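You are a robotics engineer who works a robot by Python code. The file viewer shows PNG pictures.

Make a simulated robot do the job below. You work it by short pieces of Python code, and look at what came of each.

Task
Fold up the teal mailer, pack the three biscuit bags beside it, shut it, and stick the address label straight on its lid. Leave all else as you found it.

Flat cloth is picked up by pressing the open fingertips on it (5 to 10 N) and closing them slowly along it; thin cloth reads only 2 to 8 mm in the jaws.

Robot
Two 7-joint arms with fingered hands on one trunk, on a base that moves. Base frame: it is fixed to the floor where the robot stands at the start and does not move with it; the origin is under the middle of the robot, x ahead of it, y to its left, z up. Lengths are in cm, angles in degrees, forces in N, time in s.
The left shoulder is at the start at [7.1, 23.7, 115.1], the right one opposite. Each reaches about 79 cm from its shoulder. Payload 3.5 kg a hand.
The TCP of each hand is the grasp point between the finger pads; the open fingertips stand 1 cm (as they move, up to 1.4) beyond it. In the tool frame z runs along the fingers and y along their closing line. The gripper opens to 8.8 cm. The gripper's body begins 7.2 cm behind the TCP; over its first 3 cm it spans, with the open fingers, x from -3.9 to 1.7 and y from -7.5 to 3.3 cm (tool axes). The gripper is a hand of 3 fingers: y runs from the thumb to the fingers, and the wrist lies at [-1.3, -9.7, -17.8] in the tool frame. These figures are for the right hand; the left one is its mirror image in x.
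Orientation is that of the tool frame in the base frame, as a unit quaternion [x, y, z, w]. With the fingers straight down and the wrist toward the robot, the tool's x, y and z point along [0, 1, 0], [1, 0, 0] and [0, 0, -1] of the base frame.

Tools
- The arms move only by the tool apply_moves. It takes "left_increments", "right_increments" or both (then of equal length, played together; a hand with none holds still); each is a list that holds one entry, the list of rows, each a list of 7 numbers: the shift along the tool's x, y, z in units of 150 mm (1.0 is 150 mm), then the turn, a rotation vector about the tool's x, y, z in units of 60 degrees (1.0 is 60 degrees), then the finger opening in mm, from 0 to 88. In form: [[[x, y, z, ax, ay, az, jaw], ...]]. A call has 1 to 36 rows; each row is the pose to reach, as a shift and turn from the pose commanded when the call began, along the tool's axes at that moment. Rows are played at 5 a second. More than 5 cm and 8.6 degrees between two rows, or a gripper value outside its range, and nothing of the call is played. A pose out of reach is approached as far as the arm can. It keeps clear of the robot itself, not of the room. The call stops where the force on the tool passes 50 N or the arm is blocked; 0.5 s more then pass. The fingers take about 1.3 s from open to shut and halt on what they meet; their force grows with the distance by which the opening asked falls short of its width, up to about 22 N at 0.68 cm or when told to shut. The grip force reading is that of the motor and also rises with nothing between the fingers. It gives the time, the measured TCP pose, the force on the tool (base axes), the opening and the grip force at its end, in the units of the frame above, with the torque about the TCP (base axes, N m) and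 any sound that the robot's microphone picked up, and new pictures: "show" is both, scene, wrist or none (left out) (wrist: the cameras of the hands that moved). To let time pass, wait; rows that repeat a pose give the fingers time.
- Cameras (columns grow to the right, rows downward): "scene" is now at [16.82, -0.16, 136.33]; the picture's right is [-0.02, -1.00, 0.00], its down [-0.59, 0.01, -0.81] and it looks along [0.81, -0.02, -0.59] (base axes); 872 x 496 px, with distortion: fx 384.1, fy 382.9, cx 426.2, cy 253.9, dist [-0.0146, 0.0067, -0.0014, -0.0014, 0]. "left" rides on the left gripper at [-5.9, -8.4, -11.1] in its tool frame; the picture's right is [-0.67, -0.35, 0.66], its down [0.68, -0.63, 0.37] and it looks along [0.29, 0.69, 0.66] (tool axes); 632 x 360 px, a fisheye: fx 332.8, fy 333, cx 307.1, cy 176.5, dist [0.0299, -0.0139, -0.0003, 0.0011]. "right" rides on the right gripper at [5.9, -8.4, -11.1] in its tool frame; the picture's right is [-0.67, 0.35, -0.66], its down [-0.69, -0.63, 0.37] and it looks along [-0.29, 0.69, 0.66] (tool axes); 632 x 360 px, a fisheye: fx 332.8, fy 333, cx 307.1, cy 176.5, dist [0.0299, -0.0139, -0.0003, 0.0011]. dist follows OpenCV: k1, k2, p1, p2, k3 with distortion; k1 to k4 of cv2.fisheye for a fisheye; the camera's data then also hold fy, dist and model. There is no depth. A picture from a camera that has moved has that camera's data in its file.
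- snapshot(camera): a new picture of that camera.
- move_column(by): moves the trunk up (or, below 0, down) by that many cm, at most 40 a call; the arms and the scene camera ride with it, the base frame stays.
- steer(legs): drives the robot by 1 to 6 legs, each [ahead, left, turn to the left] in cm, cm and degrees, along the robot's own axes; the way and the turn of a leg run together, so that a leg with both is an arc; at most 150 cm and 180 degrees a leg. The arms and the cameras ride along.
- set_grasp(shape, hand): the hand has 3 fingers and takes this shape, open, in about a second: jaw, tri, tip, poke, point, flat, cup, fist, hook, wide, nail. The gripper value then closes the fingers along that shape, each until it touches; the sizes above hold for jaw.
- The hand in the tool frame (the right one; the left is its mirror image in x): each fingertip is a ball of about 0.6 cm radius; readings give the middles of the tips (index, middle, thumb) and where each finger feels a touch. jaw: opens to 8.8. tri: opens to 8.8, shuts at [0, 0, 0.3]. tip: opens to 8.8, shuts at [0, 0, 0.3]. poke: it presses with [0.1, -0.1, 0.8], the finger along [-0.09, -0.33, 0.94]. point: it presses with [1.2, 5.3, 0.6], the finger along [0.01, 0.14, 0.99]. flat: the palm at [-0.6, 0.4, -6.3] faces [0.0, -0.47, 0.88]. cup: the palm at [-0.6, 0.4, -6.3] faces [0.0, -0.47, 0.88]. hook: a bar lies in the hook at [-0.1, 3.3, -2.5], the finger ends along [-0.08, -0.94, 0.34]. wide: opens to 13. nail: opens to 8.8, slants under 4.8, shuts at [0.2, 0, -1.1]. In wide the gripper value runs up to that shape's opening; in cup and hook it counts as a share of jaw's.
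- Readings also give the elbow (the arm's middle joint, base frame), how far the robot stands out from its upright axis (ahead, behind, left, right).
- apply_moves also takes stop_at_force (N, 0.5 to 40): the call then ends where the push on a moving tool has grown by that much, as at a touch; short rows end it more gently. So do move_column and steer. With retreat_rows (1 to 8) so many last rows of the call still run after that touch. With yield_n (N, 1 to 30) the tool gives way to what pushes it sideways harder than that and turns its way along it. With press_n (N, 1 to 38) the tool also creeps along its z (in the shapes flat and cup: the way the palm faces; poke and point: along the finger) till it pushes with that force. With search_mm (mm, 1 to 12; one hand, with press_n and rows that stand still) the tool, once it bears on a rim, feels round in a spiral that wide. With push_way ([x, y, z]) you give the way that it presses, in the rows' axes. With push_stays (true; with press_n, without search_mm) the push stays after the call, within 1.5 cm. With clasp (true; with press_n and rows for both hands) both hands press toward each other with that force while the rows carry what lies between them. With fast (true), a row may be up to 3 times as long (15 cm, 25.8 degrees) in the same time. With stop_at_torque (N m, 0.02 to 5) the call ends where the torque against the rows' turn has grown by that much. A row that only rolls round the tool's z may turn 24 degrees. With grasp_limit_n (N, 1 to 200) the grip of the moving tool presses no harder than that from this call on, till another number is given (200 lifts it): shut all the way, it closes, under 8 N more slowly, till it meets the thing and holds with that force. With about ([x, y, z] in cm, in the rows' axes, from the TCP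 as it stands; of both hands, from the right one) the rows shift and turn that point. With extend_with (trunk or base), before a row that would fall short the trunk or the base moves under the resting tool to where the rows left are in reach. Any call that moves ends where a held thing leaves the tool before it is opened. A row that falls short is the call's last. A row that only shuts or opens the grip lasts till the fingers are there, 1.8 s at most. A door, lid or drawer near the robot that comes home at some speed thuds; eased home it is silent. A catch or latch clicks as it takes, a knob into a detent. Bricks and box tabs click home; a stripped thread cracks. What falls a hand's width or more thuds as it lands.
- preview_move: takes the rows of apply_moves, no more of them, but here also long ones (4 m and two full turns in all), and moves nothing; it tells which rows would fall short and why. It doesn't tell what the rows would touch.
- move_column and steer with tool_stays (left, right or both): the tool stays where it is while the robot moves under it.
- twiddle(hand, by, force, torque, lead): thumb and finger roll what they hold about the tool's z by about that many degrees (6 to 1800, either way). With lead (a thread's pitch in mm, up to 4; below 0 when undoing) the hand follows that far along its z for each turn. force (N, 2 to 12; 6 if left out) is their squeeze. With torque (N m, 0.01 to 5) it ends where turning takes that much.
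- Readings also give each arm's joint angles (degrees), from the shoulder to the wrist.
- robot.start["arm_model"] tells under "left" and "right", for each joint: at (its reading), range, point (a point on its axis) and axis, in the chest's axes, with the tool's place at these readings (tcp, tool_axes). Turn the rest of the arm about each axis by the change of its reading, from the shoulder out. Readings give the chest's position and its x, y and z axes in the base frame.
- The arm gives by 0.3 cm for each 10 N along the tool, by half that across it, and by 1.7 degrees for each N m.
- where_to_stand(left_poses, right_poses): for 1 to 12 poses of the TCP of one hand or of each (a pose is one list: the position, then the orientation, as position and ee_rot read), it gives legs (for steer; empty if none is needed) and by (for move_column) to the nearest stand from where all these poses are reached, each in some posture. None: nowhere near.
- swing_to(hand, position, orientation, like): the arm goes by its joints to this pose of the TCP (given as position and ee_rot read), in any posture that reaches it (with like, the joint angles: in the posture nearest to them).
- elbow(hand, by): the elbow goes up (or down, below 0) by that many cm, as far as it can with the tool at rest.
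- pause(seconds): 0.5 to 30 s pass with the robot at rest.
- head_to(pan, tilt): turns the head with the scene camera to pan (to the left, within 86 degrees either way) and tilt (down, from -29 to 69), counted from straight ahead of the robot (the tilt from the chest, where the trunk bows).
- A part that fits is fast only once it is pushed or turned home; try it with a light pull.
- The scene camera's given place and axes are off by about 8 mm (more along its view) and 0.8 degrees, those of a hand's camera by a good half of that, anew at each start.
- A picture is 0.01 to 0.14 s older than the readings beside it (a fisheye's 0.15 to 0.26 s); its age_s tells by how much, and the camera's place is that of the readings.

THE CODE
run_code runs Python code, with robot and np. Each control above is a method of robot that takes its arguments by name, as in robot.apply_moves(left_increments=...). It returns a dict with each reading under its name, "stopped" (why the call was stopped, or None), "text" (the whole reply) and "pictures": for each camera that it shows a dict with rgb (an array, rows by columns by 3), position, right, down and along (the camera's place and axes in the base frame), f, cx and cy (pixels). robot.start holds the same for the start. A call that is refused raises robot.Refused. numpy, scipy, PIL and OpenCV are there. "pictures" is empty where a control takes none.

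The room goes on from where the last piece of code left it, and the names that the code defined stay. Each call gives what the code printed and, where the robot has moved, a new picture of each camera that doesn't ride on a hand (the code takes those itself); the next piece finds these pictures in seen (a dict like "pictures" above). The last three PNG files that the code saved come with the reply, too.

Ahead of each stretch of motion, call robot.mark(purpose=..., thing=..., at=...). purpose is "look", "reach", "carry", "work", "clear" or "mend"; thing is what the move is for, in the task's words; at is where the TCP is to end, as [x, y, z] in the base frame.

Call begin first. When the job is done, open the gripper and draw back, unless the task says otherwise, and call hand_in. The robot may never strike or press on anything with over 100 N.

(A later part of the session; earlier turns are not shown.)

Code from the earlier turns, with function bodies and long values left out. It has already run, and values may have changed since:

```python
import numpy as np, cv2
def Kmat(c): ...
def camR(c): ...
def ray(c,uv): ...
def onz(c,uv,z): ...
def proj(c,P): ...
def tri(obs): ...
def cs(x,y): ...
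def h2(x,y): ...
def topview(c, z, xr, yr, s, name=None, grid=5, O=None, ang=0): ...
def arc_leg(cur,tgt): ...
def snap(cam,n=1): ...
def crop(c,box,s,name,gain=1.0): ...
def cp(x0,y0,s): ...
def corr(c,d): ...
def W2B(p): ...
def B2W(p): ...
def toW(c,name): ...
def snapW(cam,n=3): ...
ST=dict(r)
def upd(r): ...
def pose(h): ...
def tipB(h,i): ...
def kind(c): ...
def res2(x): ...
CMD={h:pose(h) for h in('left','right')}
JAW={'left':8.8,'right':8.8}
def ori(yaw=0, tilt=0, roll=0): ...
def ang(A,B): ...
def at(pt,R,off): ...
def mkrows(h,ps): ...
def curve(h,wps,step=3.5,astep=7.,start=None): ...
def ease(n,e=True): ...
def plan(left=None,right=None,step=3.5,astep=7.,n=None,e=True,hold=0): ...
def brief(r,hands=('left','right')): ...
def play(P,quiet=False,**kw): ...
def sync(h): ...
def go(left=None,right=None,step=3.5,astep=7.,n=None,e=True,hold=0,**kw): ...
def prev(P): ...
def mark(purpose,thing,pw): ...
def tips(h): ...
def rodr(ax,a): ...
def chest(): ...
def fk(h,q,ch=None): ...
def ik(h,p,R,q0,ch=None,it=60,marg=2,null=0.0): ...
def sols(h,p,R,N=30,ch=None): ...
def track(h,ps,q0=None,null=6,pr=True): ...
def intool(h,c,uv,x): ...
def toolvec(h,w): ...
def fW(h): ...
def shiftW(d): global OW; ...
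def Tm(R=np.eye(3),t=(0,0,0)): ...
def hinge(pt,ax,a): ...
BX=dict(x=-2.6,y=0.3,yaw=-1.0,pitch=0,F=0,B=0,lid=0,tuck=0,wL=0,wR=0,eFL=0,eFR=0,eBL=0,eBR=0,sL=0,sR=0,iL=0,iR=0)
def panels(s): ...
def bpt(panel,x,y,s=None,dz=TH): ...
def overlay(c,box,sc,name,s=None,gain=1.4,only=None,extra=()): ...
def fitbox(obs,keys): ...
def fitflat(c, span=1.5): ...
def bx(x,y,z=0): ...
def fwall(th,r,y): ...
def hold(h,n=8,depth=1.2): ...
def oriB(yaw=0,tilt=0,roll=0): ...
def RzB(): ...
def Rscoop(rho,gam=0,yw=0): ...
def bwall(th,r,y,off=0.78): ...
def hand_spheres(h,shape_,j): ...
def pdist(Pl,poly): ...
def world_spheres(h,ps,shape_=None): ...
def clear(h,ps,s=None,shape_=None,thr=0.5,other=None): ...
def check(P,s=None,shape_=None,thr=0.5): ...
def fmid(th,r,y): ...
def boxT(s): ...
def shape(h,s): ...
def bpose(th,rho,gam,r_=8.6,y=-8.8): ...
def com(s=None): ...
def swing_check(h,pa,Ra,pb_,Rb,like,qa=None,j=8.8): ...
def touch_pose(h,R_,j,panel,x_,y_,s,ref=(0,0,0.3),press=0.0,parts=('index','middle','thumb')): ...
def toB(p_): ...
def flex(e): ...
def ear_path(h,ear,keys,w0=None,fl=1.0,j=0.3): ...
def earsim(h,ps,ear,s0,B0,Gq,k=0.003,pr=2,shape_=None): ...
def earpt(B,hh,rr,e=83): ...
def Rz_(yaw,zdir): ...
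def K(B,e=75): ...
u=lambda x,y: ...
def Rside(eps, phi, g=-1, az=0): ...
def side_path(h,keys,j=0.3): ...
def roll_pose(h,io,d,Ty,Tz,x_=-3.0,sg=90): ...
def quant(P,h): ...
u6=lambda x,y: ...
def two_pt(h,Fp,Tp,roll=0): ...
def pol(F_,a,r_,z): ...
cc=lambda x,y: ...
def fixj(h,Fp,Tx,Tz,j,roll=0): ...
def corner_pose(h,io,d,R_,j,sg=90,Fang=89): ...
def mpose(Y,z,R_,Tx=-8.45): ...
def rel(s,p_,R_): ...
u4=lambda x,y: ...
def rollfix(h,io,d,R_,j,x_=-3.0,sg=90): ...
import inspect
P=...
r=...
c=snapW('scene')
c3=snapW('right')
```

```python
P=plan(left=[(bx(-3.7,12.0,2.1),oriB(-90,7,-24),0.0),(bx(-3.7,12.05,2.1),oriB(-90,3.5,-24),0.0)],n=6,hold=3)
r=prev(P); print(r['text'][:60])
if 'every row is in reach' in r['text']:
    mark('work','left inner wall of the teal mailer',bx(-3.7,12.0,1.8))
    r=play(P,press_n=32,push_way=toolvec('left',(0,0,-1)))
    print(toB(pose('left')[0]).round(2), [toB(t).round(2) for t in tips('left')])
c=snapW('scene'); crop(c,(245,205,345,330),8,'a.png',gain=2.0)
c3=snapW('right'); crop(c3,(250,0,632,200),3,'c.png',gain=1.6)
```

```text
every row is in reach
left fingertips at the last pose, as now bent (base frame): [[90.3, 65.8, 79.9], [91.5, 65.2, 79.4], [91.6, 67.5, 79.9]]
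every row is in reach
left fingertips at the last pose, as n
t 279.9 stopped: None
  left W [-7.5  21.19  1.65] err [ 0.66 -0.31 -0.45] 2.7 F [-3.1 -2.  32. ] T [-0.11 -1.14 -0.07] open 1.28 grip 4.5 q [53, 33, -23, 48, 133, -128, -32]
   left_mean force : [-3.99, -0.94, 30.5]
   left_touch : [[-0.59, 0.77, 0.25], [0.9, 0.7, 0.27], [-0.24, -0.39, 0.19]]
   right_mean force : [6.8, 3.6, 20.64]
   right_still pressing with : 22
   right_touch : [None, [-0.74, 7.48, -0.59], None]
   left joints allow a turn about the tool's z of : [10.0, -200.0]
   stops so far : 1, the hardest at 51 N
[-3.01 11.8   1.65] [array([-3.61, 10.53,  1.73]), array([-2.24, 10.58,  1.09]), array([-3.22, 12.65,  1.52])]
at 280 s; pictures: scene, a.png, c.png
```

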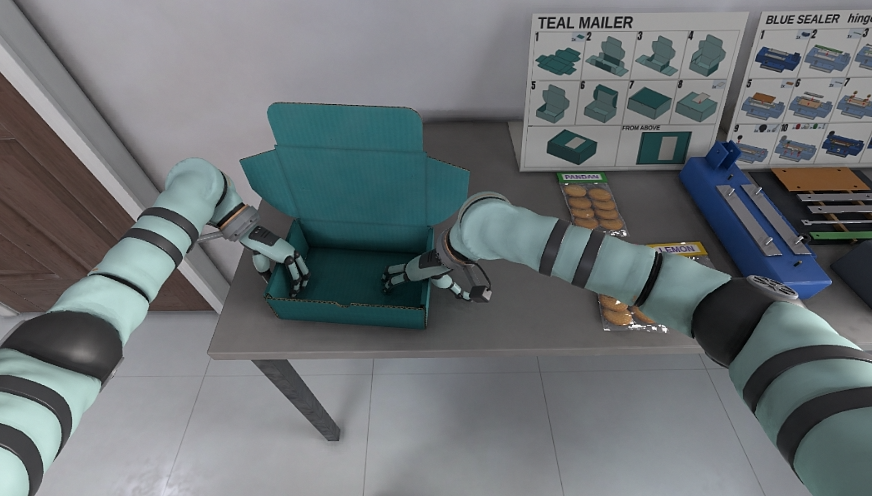

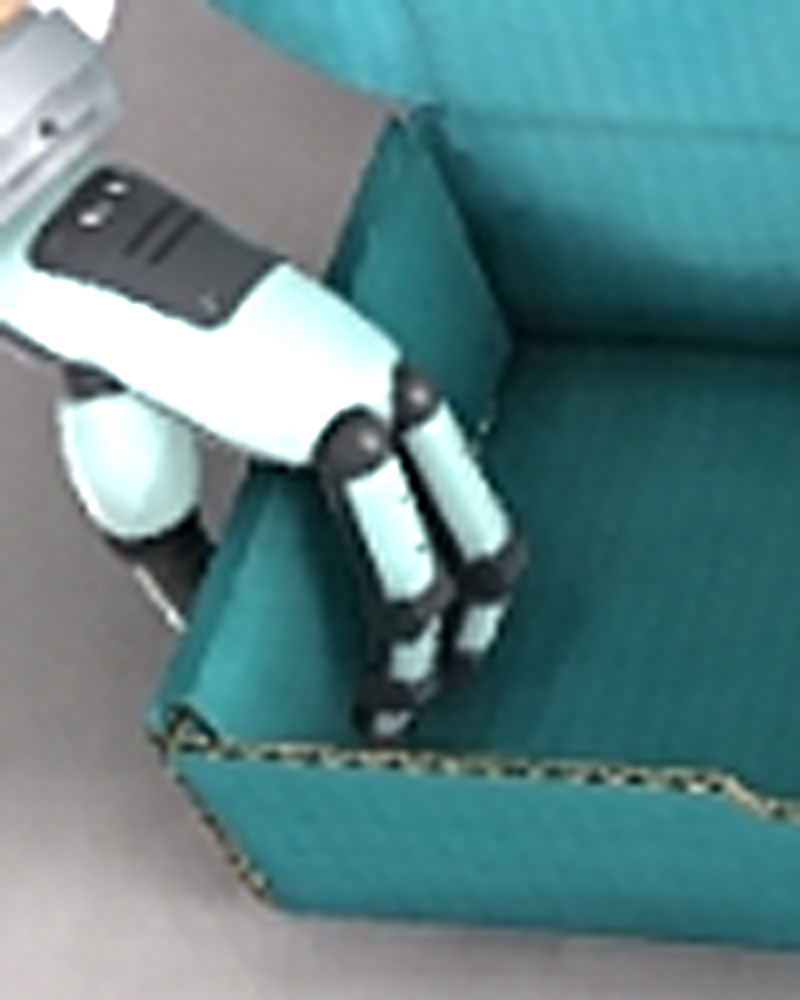

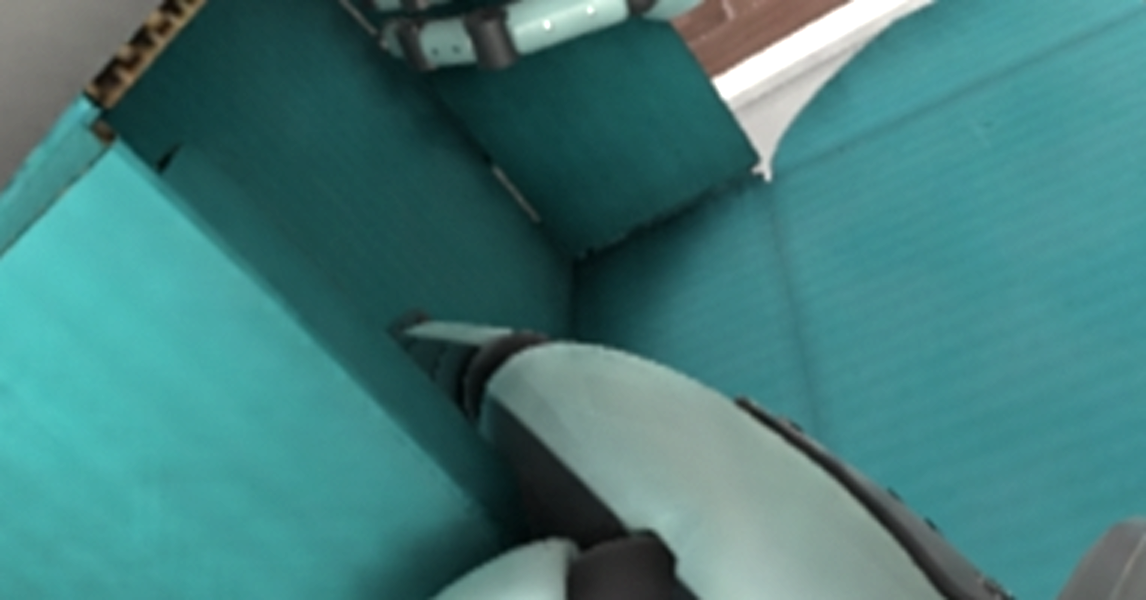

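```python
sync('left')
P=plan(left=[(bx(-3.4,11.95,2.15),oriB(-90,10,-24),0.0)],n=4,hold=3)
r=prev(P); print(r['text'][:30])
if 'every row is in reach' in r['text']:
    mark('mend','left inner wall of the teal mailer',bx(-3.4,11.95,2.15))
    r=play(P,grasp_limit_n=200)
    print(toB(pose('left')[0]).round(2), [toB(t).round(2) for t in tips('left')])
c=snapW('scene'); crop(c,(245,205,345,330),8,'a.png',gain=2.0)
c3=snapW('right'); crop(c3,(250,0,632,200),3,'c.png',gain=1.6)
```

```text
every row is in reach
left fingertips at the last pose, as now bent (base frame): [[90.2, 66.1, 80.0], [91.4, 65.5, 79.3], [91.4, 67.9, 79.7]]
every row is in reach
left fin
t 281.4 stopped: None
  left W [-8.06 21.04  1.99] err [-0.19 -0.34 -0.16] 3.0 F [  0.3 -11.9   5.8] T [ 0.99 -0.75 -0.69] open 0.77 grip 21.6 q [55, 32, -24, 41, 140, -134, -30]
   left_mean force : [-4.2, -10.74, 6.01]
   left_touch : [[-0.44, 0.53, 0.18], [0.83, 0.45, 0.05], [0.21, -0.56, 0.21]]
   right_mean force : [3.8, 5.37, 21.81]
   right_still pressing with : 22
   right_touch : [None, [-0.74, 7.44, -0.59], None]
   left joints allow a turn about the tool's z of : [10.0, -200.0]
   stops so far : 1, the hardest at 51 N
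[-3.56 11.6   1.99] [array([-4.01, 10.76,  2.13]), array([-2.85, 10.7 ,  1.57]), array([-3.58, 12.47,  1.67])]
at 281 s; pictures: scene, a.png, c.png
```

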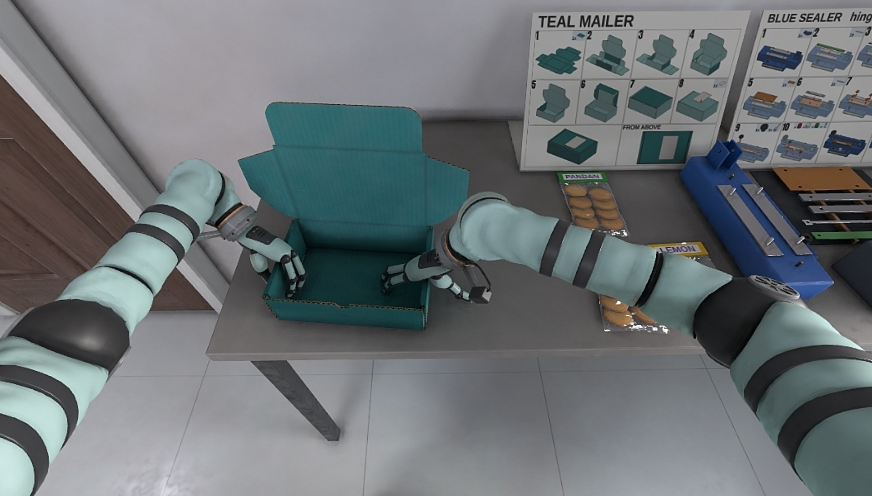

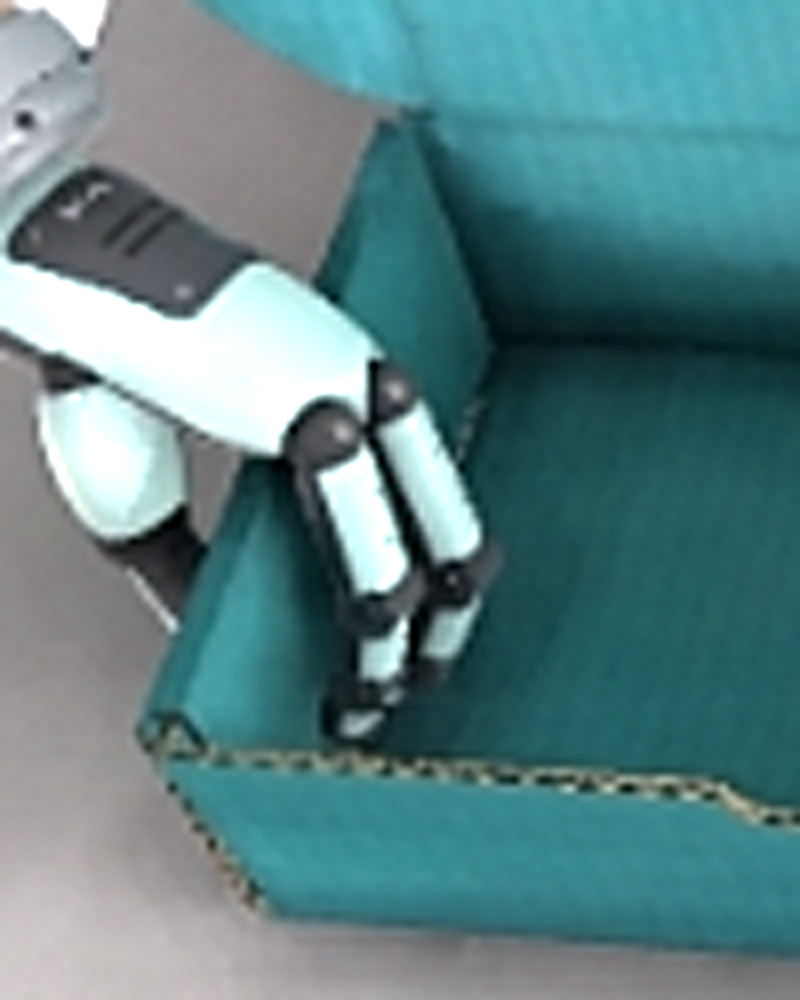

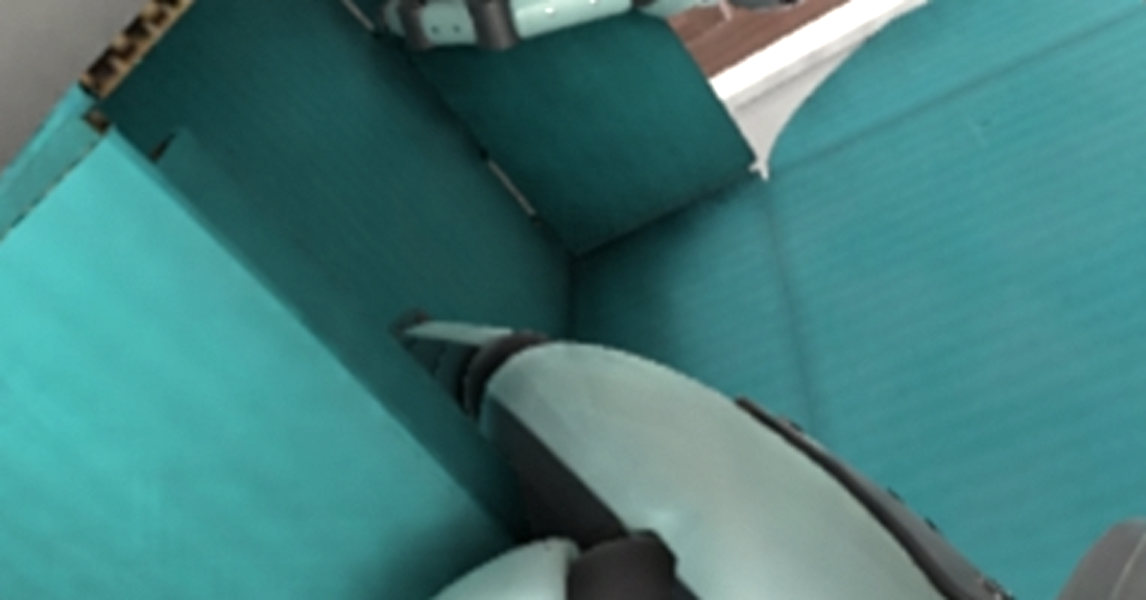

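```python
P=plan(left=[(bx(-3.5,11.8,2.1),oriB(-90,7.5,-24),0.0),(bx(-3.55,11.85,2.05),oriB(-90,3.5,-24),0.0)],n=6,hold=3)
r=prev(P); print(r['text'][:30])
if 'every row is in reach' in r['text']:
    mark('work','left inner wall of the teal mailer',bx(-3.55,11.85,1.6))
    r=play(P,grasp_limit_n=4.5,press_n=32,push_way=toolvec('left',(0,0,-1)))
    print(toB(pose('left')[0]).round(2), [toB(t).round(2) for t in tips('left')])
c=snapW('scene'); crop(c,(245,205,345,330),8,'a.png',gain=2.0)
c3=snapW('right'); crop(c3,(250,0,632,200),3,'c.png',gain=1.6)
```

```text
every row is in reach
left fingertips at the last pose, as now bent (base frame): [[90.3, 66.4, 79.8], [91.4, 65.9, 79.2], [91.4, 67.7, 79.4]]
every row is in reach
left fin
t 283.6 stopped: None
  left W [-7.97 21.17  1.65] err [ 0.06 -0.11 -0.4 ] 0.4 F [ 1.  -2.4 32.1] T [-0.15 -1.01 -0.11] open 1.07 grip 4.2 q [54, 32, -25, 44, 135, -131, -30]
   left_mean force : [0.54, -2.81, 31.43]
   left_touch : [[-0.59, 0.52, 0.26], [1.23, 0.67, 0.84], [-0.02, -0.45, 0.2]]
   right_mean force : [6.29, 5.52, 21.24]
   right_still pressing with : 22
   right_touch : [None, [-0.84, 7.49, -0.64], None]
   left joints allow a turn about the tool's z of : [10.0, -200.0]
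   heard : click, click
   stops so far : 1, the hardest at 51 N
[-3.48 11.74  1.65] [array([-4.02, 10.76,  1.63]), array([-2.78, 10.69,  1.15]), array([-3.7 , 12.61,  1.45])]
at 284 s; pictures: scene, a.png, c.png
```

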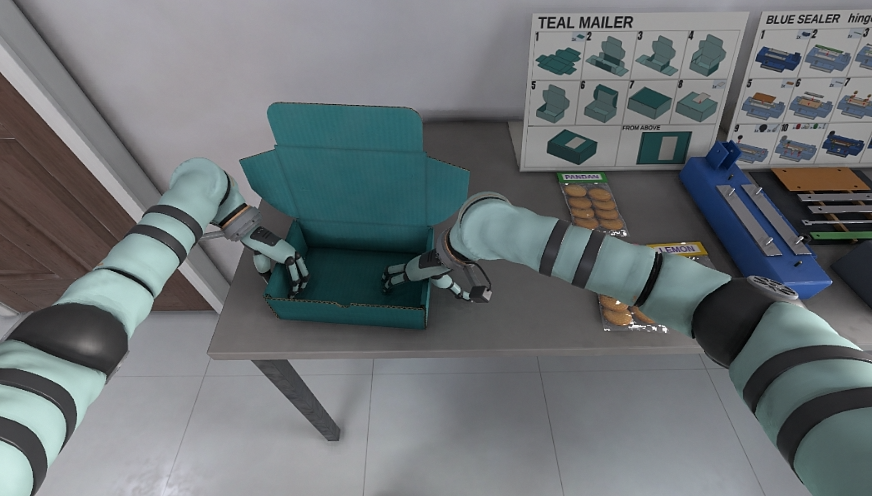

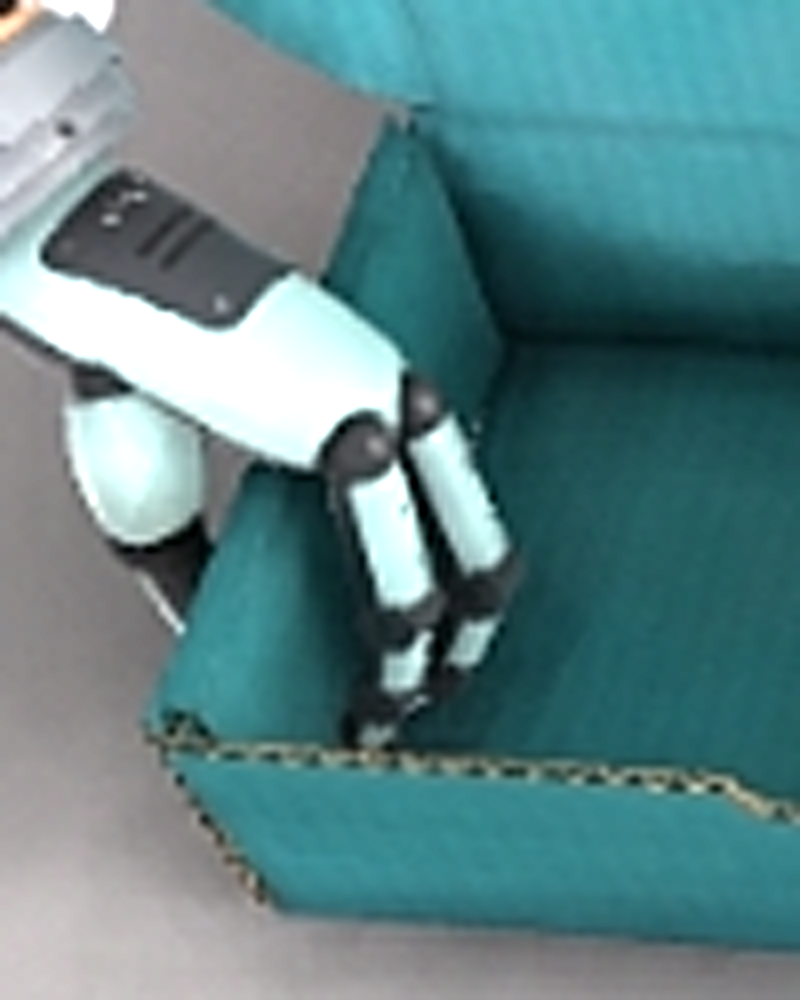

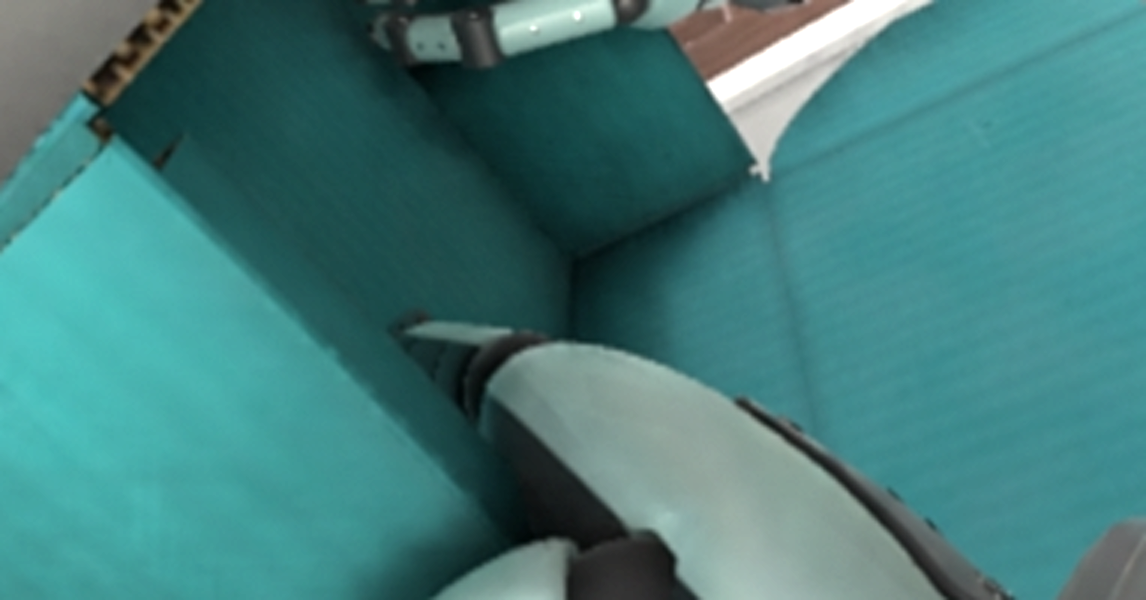

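```python
BX['iL']=180
S0=dict(BX); 
Pn=panels(BX)
print(type(Pn))
for k in ('lid','tuck','wL','B','F'):
    v=Pn[k]; print(k,type(v))
    try:
        for e in v: print(np.round(np.array(e),2).tolist())
    except Exception as ex: print(v)
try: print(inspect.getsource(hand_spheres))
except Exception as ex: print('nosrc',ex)
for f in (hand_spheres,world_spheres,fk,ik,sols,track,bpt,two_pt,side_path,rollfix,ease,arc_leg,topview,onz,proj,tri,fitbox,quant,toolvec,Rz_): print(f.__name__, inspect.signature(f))
hs=hand_spheres('left',0.3,'jaw') if True else None
print(type(hs), len(hs)); 
for e in hs: print(e)
```

```text
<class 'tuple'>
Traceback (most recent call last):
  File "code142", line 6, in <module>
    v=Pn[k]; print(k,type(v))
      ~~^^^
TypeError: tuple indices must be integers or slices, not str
at 284 s; pictures: none, as the robot has not moved
```

```python
print([type(e) for e in Pn])
for d in Pn:
    if isinstance(d,dict):
        for k in ('lid','tuck','wL'):
            if k in d: print(k, np.round(np.array(d[k],dtype=float),2).tolist() if not isinstance(d[k],tuple) else d[k])
```

```text
[<class 'dict'>, <class 'dict'>]
lid [[0.04, 0.09, -1.0, 1.88], [-0.0, 1.0, 0.09, 8.51], [1.0, 0.0, 0.04, -7.52], [0.0, 0.0, 0.0, 1.0]]
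tuck [[0.04, 0.09, -1.0, 1.88], [-0.0, 1.0, 0.09, 8.51], [1.0, 0.0, 0.04, -7.52], [0.0, 0.0, 0.0, 1.0]]
wL [[0.04, 0.09, -1.0, 1.88], [-0.0, 1.0, 0.09, 8.51], [1.0, 0.0, 0.04, -7.52], [0.0, 0.0, 0.0, 1.0]]
lid [[15.0, -11.0], [30.0, -10.9], [30.0, 10.9], [15.0, 11.0]]
tuck [[30.0, -10.6], [35.0, -10.6], [36.2, -10.0], [36.7, -8.7], [36.7, 8.7], [36.2, 10.0], [35.0, 10.6], [30.0, 10.6]]
wL [[15.1, 11.0], [15.6, 12.5], [16.7, 14.0], [19.0, 16.0], [21.5, 17.3], [27.1, 17.3], [29.2, 11.0]]
at 284 s; pictures: none, as the robot has not moved
```

```python
sync('left')
J=6.0; refF=(0.2,J/2+0.58,0.28)
def wing_arc(h,keys,J,ref,parts,press=0.1,base=None):
    out=[]; g=1 if h=='left' else -1; k='wL' if g>0 else 'wR'
    for a_,x_,y_,R_ in keys:
        s=dict(base or BX); s[k]=a_
        out.append((touch_pose(h,R_,J,k,x_,g*y_,s,ref=ref,press=press,parts=parts),s))
    return out
keys=[(a_,20.3+0.9*a_/98,15.5,oriB(5+20*a_/98,0,-50)) for a_ in (0,12,25,40,55,70,85,98)]
WA=wing_arc('left',keys,J,refF,('index','middle'))
for w,s in WA: print(s['wL'],toB(w[0]).round(2),clear('left',w,s,thr=0.7))
p0=CMD['left'][0]; R0=CMD['left'][1]
w0=WA[0][0]
app=[(bx(-3.6,11.9,2.6),oriB(-90,5,-24),3.0),(bx(-3.4,12.2,9.5),oriB(-85,5,-22),J),(bx(-0.5,17.5,12.0),oriB(-40,3,-36),J),(w0[0]+RzB()@np.array([-0.8,5.0,1.2]),oriB(-2,0,-48),J),(w0[0]+RzB()@np.array([0.9,2.2,0.5]),w0[1],J),(w0[0]+RzB()@np.array([0.6,0,0]),w0[1],J)]
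P=plan(left=app,step=3.0); check(P,thr=0.6); r=prev(P)
q=track('left',P['left']); q=track('left',[w for w,_ in WA],q)
```

```text
0 [ 5.78 15.27 13.05] {('index', 'wL'): -0.1, ('middle', 'wL'): 0.4}
12 [ 4.5  15.19 13.21] {('index', 'wL'): -0.1, ('middle', 'wL'): 0.1}
25 [ 3.41 14.84 13.38] {('index', 'wL'): -0.1, ('middle', 'wL'): 0.1}
40 [ 2.43 14.25 13.56] {('index', 'wL'): -0.1, ('middle', 'wL'): 0.3}
55 [ 1.56 13.38 13.74] {('index', 'wL'): -0.1, ('middle', 'wL'): 0.4}
70 [ 0.89 12.31 13.9 ] {('index', 'wL'): -0.1, ('middle', 'wL'): 0.5}
85 [ 0.48 11.08 14.06] {('index', 'wL'): -0.1, ('middle', 'wL'): 0.6}
98 [ 0.35  9.9  14.19] {('index', 'wL'): -0.1, ('middle', 'wL'): 0.6}
left 20 rows; near: {'index-base': [0.1, 0, 0], 'middle-base': [-0.6, 0, 1], 'thumb-base': [0.1, 0, 0], 'index-eFL': [0.1, 0, 0], 'middle-eFL': [0.3, 0, 0], 'thumb-eFL': [0.2, 0, 0], 'palm-eFL': [0.1, 0, 0], 'palm-eBL': [0.4, 0, 0], 'index-sL': [0.4, 0, 0], 'middle-sL': [0.5, 0, 0], 'thumb-sL': [-0.1, 0, 1], 'thenar-sL': [0.5, 0, 0], 'palm-sL': [-0.8, 0, 1], 'palm-pL': [-1.2, 0, 1], 'index-iL': [-0.2, 0, 1], 'middle-iL': [-0.1, 0, 1], 'thumb-iL': [0.5, 0, 0], 'palm-iL': [-1.2, 0, 1], 'index-table': [0.4, 0, 0], 'middle-table': [-0.3, 0, 1], 'thumb-table': [0.1, 0, 0], 'index-wL': [0.5, 19, 19]}
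every row is in reach
left fingertips at the last pose, as now bent (base frame): [[102.8, 65.0, 90.3], [103.1, 66.0, 89.3], [101.2, 65.9, 90.1]]
left maxerr 0.0 qend [ 35.  45.  -9.  80. 103. -64.  37.] min [  35.   31.  -25.   41.  103. -131.  -33.] max [ 55.  50.  -6.  80. 144. -64.  37.] elbow [-36.  41.  19.]
left maxerr 0.0 qend [ 19.  43.  -9. 115.  59. -62.  87.] min [ 19.  43.  -9.  82.  59. -64.  37.] max [ 33.  49.  -8. 115. 102. -56.  87.] elbow [-43.  42.  16.]
at 284 s; pictures: scene
```

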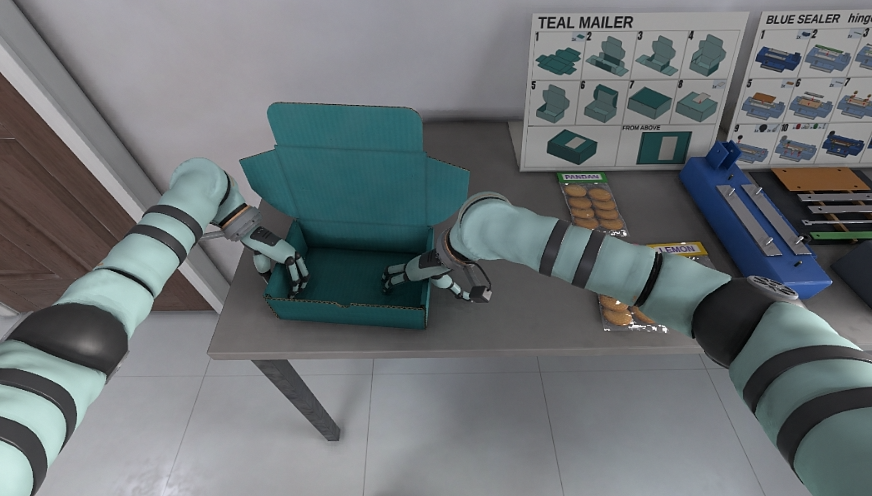

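```python
pm,Rm=pose('left')
pre=[(pm+[0,0,0.1],Rm,2.6),(pm+[0,0,0.6],oriB(-90,4,-24),3.6)]
old=CMD['left']; oldj=JAW['left']; CMD['left']=pre[-1][:2]; JAW['left']=3.6
P=plan(left=app[1:],step=3.0); CMD['left']=old; JAW['left']=oldj
P['left']=pre+P['left']; check(P,thr=0.2)
mark('reach','left lid wing of the teal mailer',app[-1][0])
r=play(P,grasp_limit_n=200)
c=snapW('scene'); overlay(c,(200,80,500,340),3,'a.png',BX)
print([toB(t).round(2) for t in tips('left')])
if not r['stopped'] and np.linalg.norm(ST['left_force'])<3:
    mark('work','left lid wing of the teal mailer',WA[2][0][0])
    r=go(left=[w for w,_ in WA[:3]],step=0.7,e=False,stop_at_force=9)
    c=snapW('scene'); overlay(c,(200,80,500,340),3,'b.png',WA[2][1])
```

```text
left 20 rows; near: {'palm-sL': [-0.2, 0, 0], 'palm-pL': [-0.5, 0, 1], 'palm-iL': [-0.5, 0, 1]}
t 288.0 stopped: None
  left W [ 2.34 24.15 12.42] err [ 0.17  0.33 -0.63] 2.4 F [ 0.5  0.2 -0.6] T [ 0.01 -0.01 -0.01] open 5.66 grip 0.0 q [36, 50, -15, 81, 105, -61, 38]
   right_still pressing with : 22
   right_touch : [None, [-0.76, 7.45, -0.58], None]
   left joints allow a turn about the tool's z of : [70.0, -120.0]
   stops so far : 1, the hardest at 51 N
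[array([10.09, 15.31, 12.48]), array([10.01, 16.22, 11.35]), array([ 2.95, 15.07, 12.43])]
t 289.7 stopped: None
  left W [-0.58 24.02 12.65] err [ 0.25  0.37 -0.73] 2.3 F [ 2.7  1.1 -2. ] T [-0.02  0.06  0.07] open 5.86 grip 0.1 q [28, 54, -14, 94, 95, -54, 50]
   left_touch : [[-0.37, 3.39, 0.23], [0.52, 3.39, 0.38], None]
   right_still pressing with : 22
   right_touch : [None, [-0.8, 7.37, -0.62], None]
   left joints allow a turn about the tool's z of : [100.0, -120.0]
   stops so far : 1, the hardest at 51 N
at 290 s; pictures: scene, a.png, b.png
```

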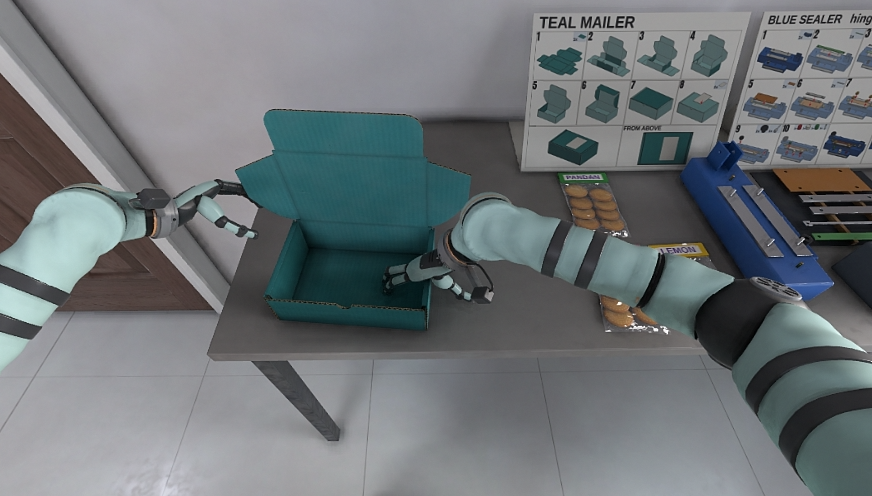

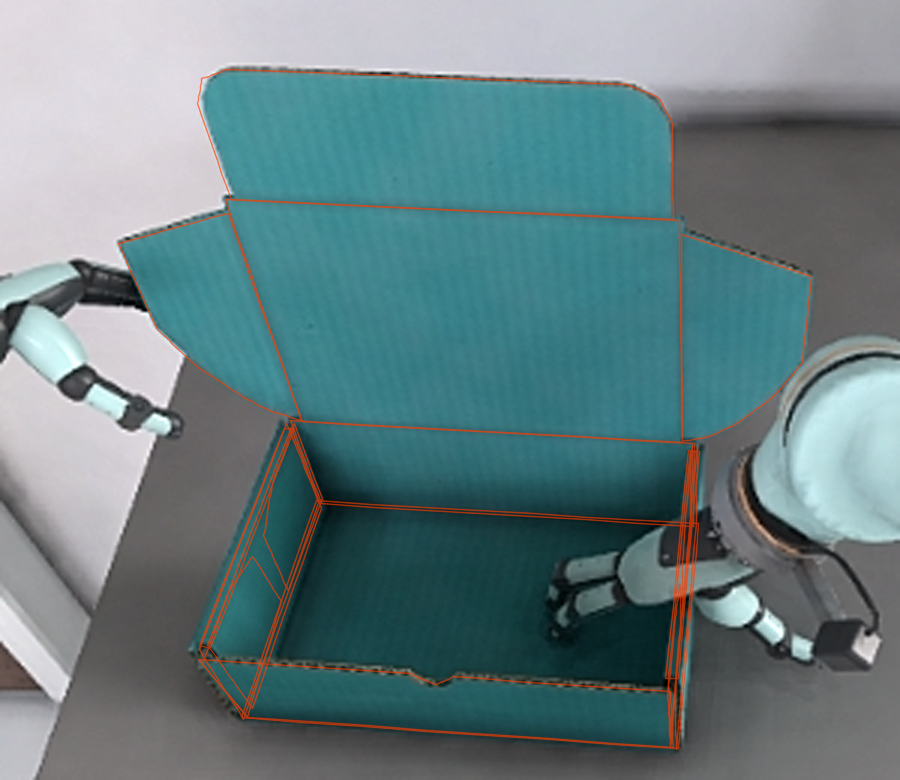

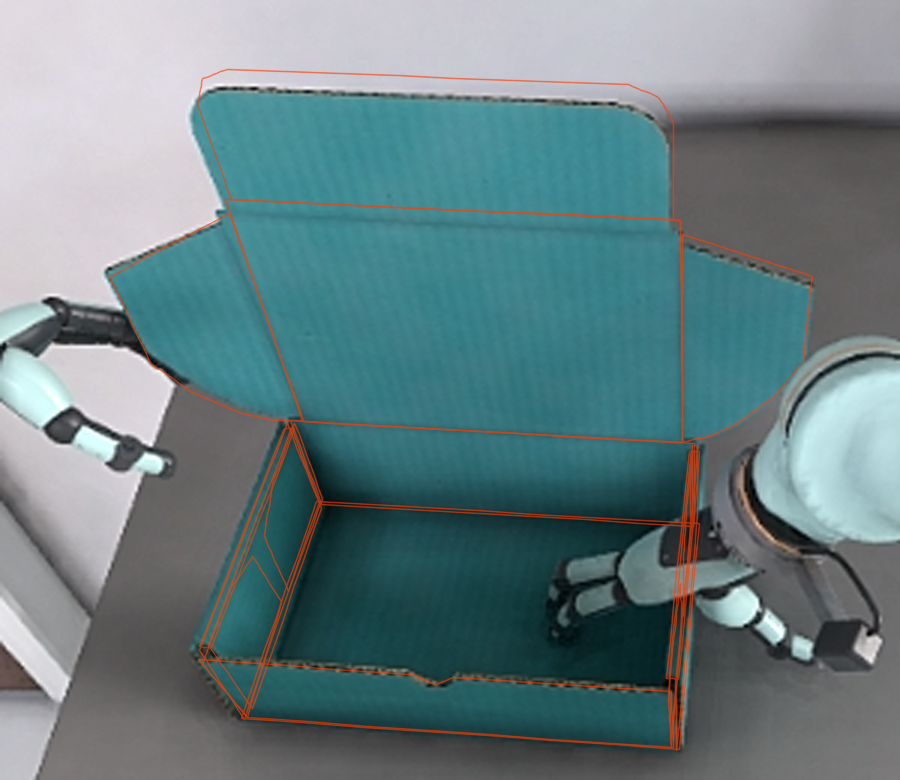

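```python
from scipy.optimize import least_squares
def fit_ang(c,obs,keys,s0=None):
    s0=dict(s0 or BX)
    def f(v):
        s=dict(s0); s.update(dict(zip(keys,v)))
        return np.concatenate([np.ravel(proj(c,bpt(p,x_,y_,s,dz)))-np.array(uv) for uv,p,x_,y_,dz in obs])
    r_=least_squares(f,[s0[k]+1.0 for k in keys]); s=dict(s0); s.update(dict(zip(keys,r_.x))); print(dict(zip(keys,r_.x.round(1))),r_.fun.round(1)); return s
U=lambda x,y,box=(200,80),sc=3:(box[0]+x/sc-0.5,box[1]+y/sc-0.5)
s1=fit_ang(c,[(U(106,271),'wL',27.1,17.3,0.12),(U(218,213),'lid',30,10.9,0.12),(U(680,230),'lid',30,-10.9,0.12),(U(812,283),'wR',27.1,-17.3,0.12)],['lid','wL'])
overlay(c,(200,80,500,340),3,'b.png',s1)
```

```text
{'lid': np.float64(3.7), 'wL': np.float64(12.9)} [-0.  -0.   0.6 -0.9 -0.4  0.5  0.   0.7]
at 290 s; pictures: b.png
```

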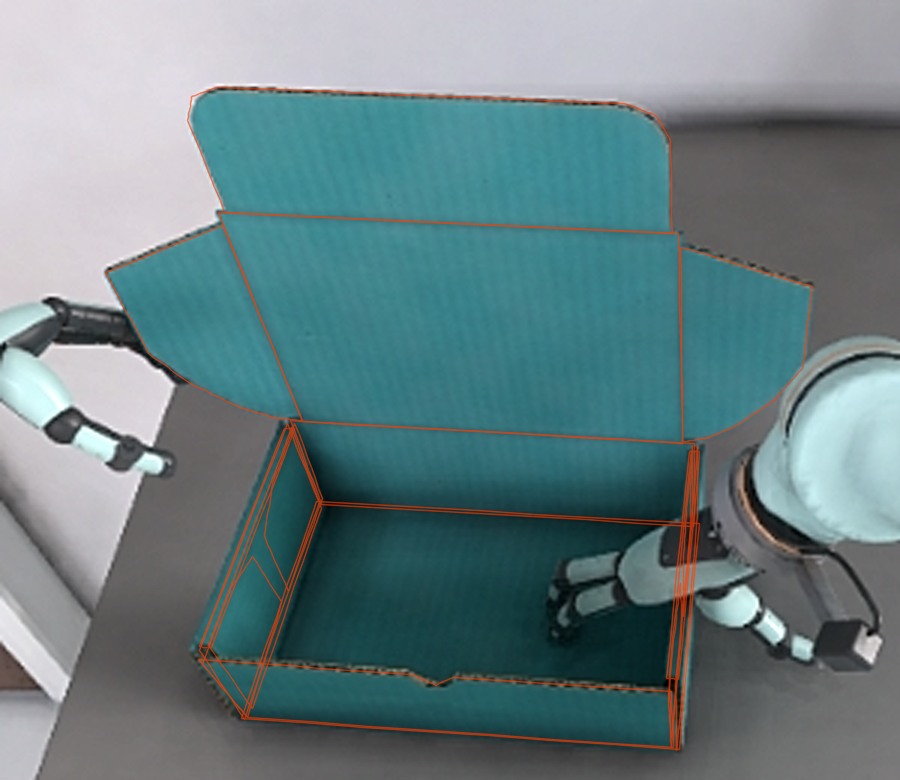

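```python
sync('left')
keys=[(a_,19.9+1.0*a_/100,15.5,oriB(5+20*a_/98,0,-50)) for a_ in (36,48,60,72,84,95,106)]
WA=wing_arc('left',keys,J,refF,('index','middle'),press=0.25)
P=plan(left=[w for w,_ in WA],step=0.9,e=True); r=prev(P)
if 'every row is in reach' in r['text']:
    mark('work','left lid wing of the teal mailer',WA[-1][0][0])
    r=play(P,stop_at_force=8)
    print([toB(t).round(2) for t in tips('left')])
c=snapW('scene'); s=dict(WA[-1][1]); s['wL']=100; overlay(c,(200,80,500,340),3,'b.png',s)
c2=snapW('left'); crop(c2,(0,0,632,360),2,'a.png')
```

```text
every row is in reach
left fingertips at the last pose, as now bent (base frame): [[97.6, 61.9, 92.1], [97.3, 62.8, 91.0], [90.1, 62.0, 91.8]]
t 293.3 stopped: None
  left W [-4.49 18.09 13.89] err [-0.17 -0.03 -0.06] 0.3 F [-0.2  2.4  1.2] T [-0.02  0.    0.1 ] open 5.8 grip 0.0 q [20, 45, -12, 118, 54, -63, 95]
   left_touch : [[-0.75, 3.83, 0.87], None, None]
   right_still pressing with : 22
   right_touch : [None, [-0.84, 7.46, -0.57], None]
   left joints allow a turn about the tool's z of : [40.0, -60.0]
   stops so far : 1, the hardest at 51 N
[array([ 3.65, 10.08, 14.06]), array([ 3.26, 10.98, 12.9 ]), array([-2.94,  7.11, 13.69])]
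at 293 s; pictures: scene, b.png, a.png
```

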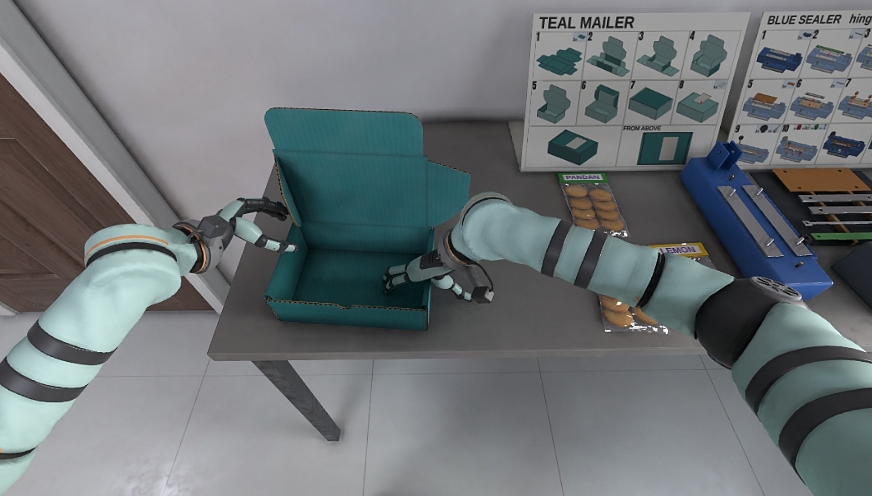

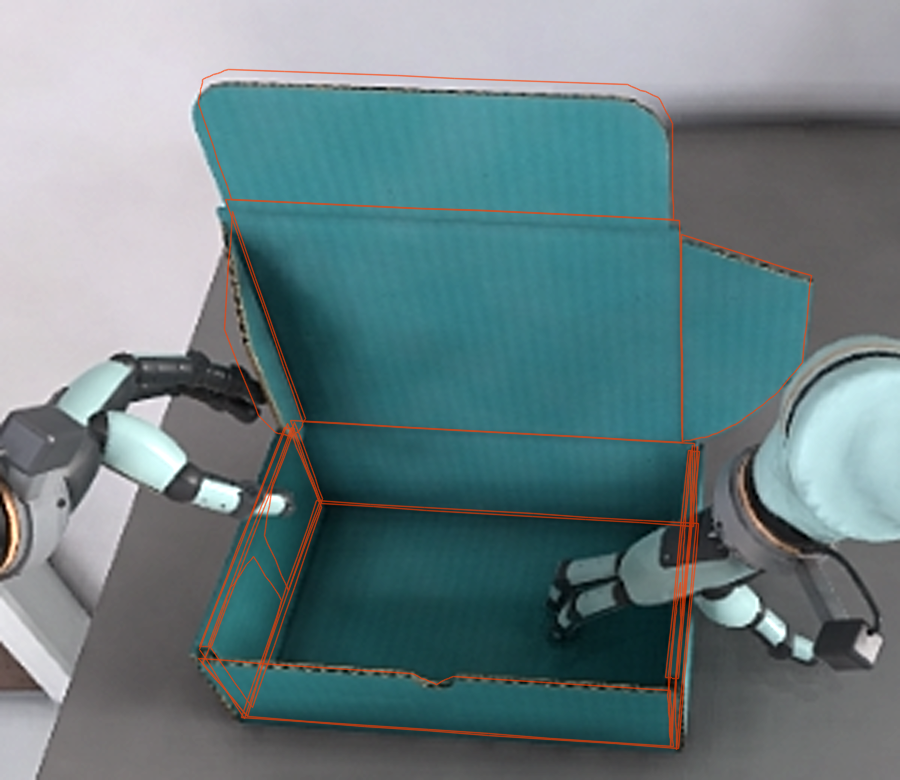

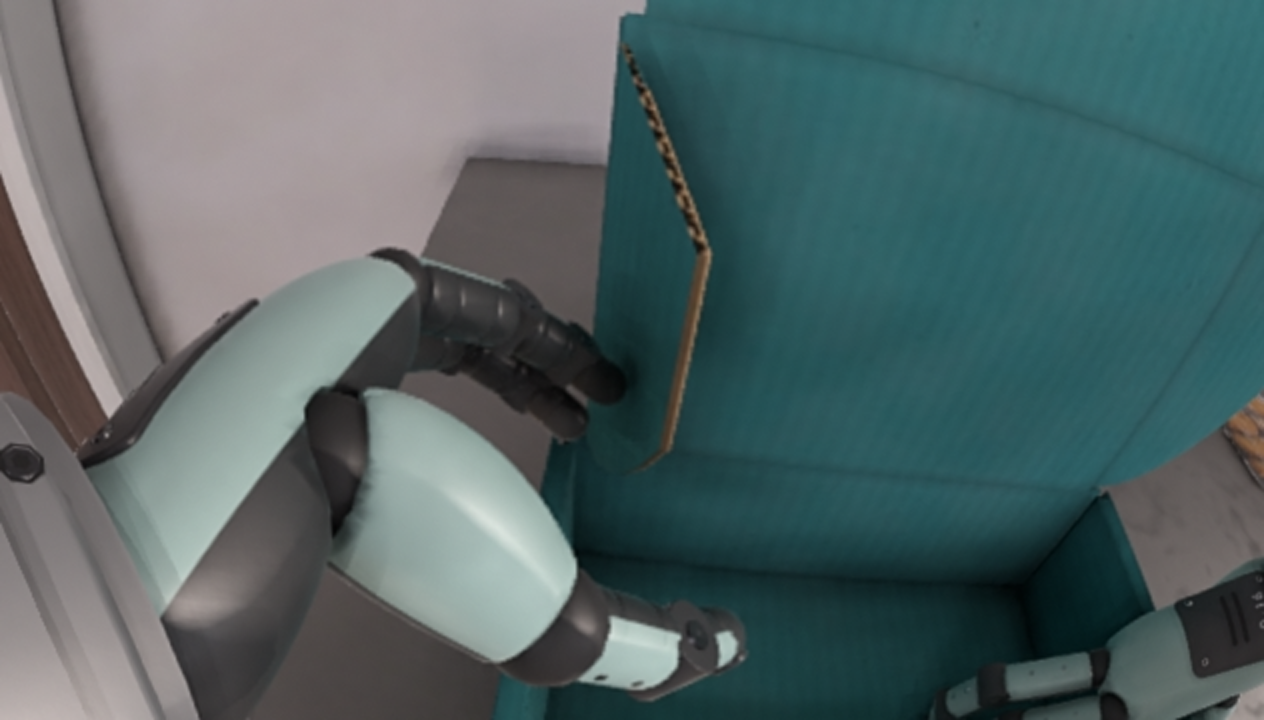

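```python
sync('left')
SB=dict(BX); SB['wL']=56; SB['lid']=1.0
def tuck_pose(tau,lead,roll,j,b=2.7,y0=5.0,base=None):
    s=dict(base or SB); s['tuck']=tau
    al=tau+s['lid']+s['B']-90
    R_=oriB(0,al+lead,roll)
    return (at(bpt('tuck',30+b,y0,s,0.125),R_,(0,0,0.25)),R_,j),s
TK=[tuck_pose(t,l,-25,0.0) for t,l in ((0,24),(8,31),(20,32),(35,32),(50,29),(65,20),(80,10),(93,0))]
for w,s in TK: print(s['tuck'],toB(w[0]).round(2),clear('left',(w[0],w[1],0.25),s,thr=1.5,other=(*CMD['right'],13)))
w0,_=tuck_pose(0,14,-25,3.0)
app=[(bx(0.6,13.5,15.0),oriB(20,0,-50),J),(bx(2.0,18.0,20.5),oriB(12,3,-47),J),(bx(6.0,15.5,27.0),oriB(3,8,-38),5.0),(w0[0]+RzB()@np.array([-0.2,4.0,1.6]),oriB(0,11,-30),4.0),w0]
P=plan(left=app,step=3.2); check(P,SB,thr=0.8); r=prev(P)
q=track('left',P['left']); q=track('left',[w for w,_ in TK],q)
print(fk('left',q)[2].round(0))
```

```text
0 [ 8.31  5.11 25.37] {('index', 'tuck'): -0.3, ('middle', 'tuck'): 0.1, ('thumb', 'tuck'): -0.1, ('palm', 'tuck'): 1.5}
8 [ 7.88  5.11 25.33] {('index', 'tuck'): -0.7, ('middle', 'tuck'): 0.0, ('thumb', 'tuck'): -0.1}
20 [ 7.29  5.11 25.17] {('index', 'tuck'): -0.8, ('middle', 'tuck'): 0.0, ('thumb', 'tuck'): -0.1}
35 [ 6.63  5.11 24.81] {('index', 'tuck'): -0.8, ('middle', 'tuck'): 0.0, ('thumb', 'tuck'): -0.1}
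50 [ 6.08  5.11 24.3 ] {('index', 'tuck'): -0.6, ('middle', 'tuck'): 0.1, ('thumb', 'tuck'): -0.1}
65 [ 5.68  5.11 23.69] {('index', 'tuck'): -0.2, ('middle', 'tuck'): 0.1, ('thumb', 'tuck'): -0.1, ('palm', 'tuck'): 1.4}
80 [ 5.45  5.11 23.  ] {('index', 'tuck'): -0.1, ('middle', 'tuck'): 0.0, ('thumb', 'tuck'): -0.1, ('thenar', 'tuck'): 1.3, ('palm', 'tuck'): 1.3}
93 [ 5.4   5.11 22.38] {('wrist', 'F'): 1.0, ('index', 'tuck'): -0.0, ('middle', 'tuck'): -0.0, ('thumb', 'tuck'): -0.1, ('thenar', 'tuck'): 0.7, ('palm', 'tuck'): 1.4, ('wrist', 'eFL'): 1.3, ('wrist', 'sL'): 1.3, ('wrist', 'pL'): 1.4}
left 11 rows; near: {'index-wL': [-0.6, 0, 1], 'middle-wL': [-0.8, 0, 1]}
every row is in reach
left fingertips at the last pose, as now bent (base frame): [[102.4, 53.5, 104.1], [103.2, 54.7, 103.5], [96.2, 56.9, 102.4]]
left maxerr 0.0 qend [ 57.  54. -31. 101.  76. -70.  70.] min [ 20.  48. -31.  95.  59. -70.  52.] max [ 57.  66. -10. 115. 101. -50.  89.] elbow [-29.  41.  29.]
left maxerr 0.0 qend [ 20.  15.  -5.  93. -22.  36.  27.] min [ 20.  15. -28.  93. -22. -61.  27.] max [ 51.  53.  -5. 113.  63.  36.  68.] elbow [-42.  29.   9.]
[[-52.  16.  37.]
 [-52.  22.  37.]
 [-50.  25.  28.]
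 [-42.  29.   9.]
 [-33.  28.   8.]
 [-14.  24.  12.]
 [-10.  22.  16.]]
at 293 s; pictures: scene
```

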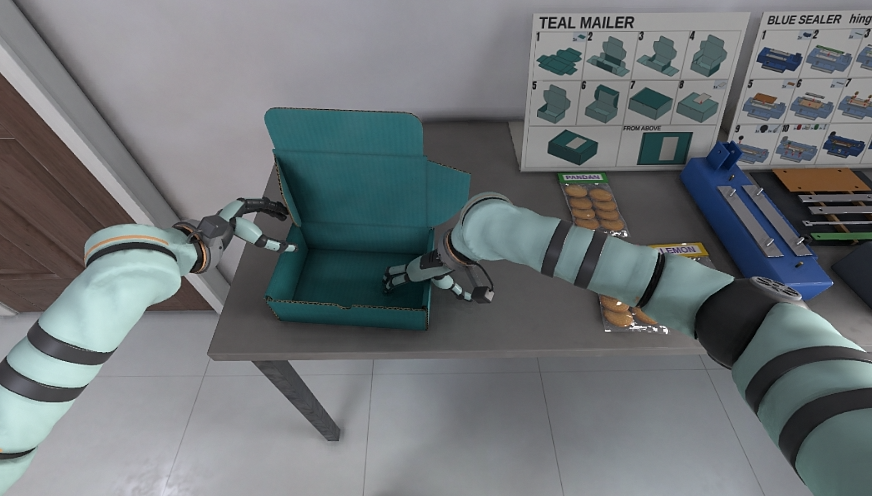

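```python
mark('reach','tuck flap of the teal mailer',app[-1][0])
r=play(P)
print([toB(t).round(2) for t in tips('left')])
c=snapW('scene'); overlay(c,(200,60,500,340),3,'b.png',SB)
c2=snapW('left'); overlay(c2,(0,0,632,360),2,'a.png',SB)
```

```text
t 296.6 stopped: None
  left W [ 3.41 13.64 25.35] err [ 0.19  0.13 -0.03] 0.2 F [-0.5  0.3  0.1] T [0.02 0.02 0.  ] open 3.04 grip 0.0 q [57, 54, -29, 102, 76, -71, 69]
   right_still pressing with : 22
   right_touch : [None, [-0.84, 7.44, -0.51], None]
   left joints allow a turn about the tool's z of : [130.0, -80.0]
   stops so far : 1, the hardest at 51 N
[array([10.49,  4.65, 25.7 ]), array([10.83,  6.  , 25.22]), array([ 6.5 ,  5.15, 24.74])]
at 297 s; pictures: scene, b.png, a.png
```

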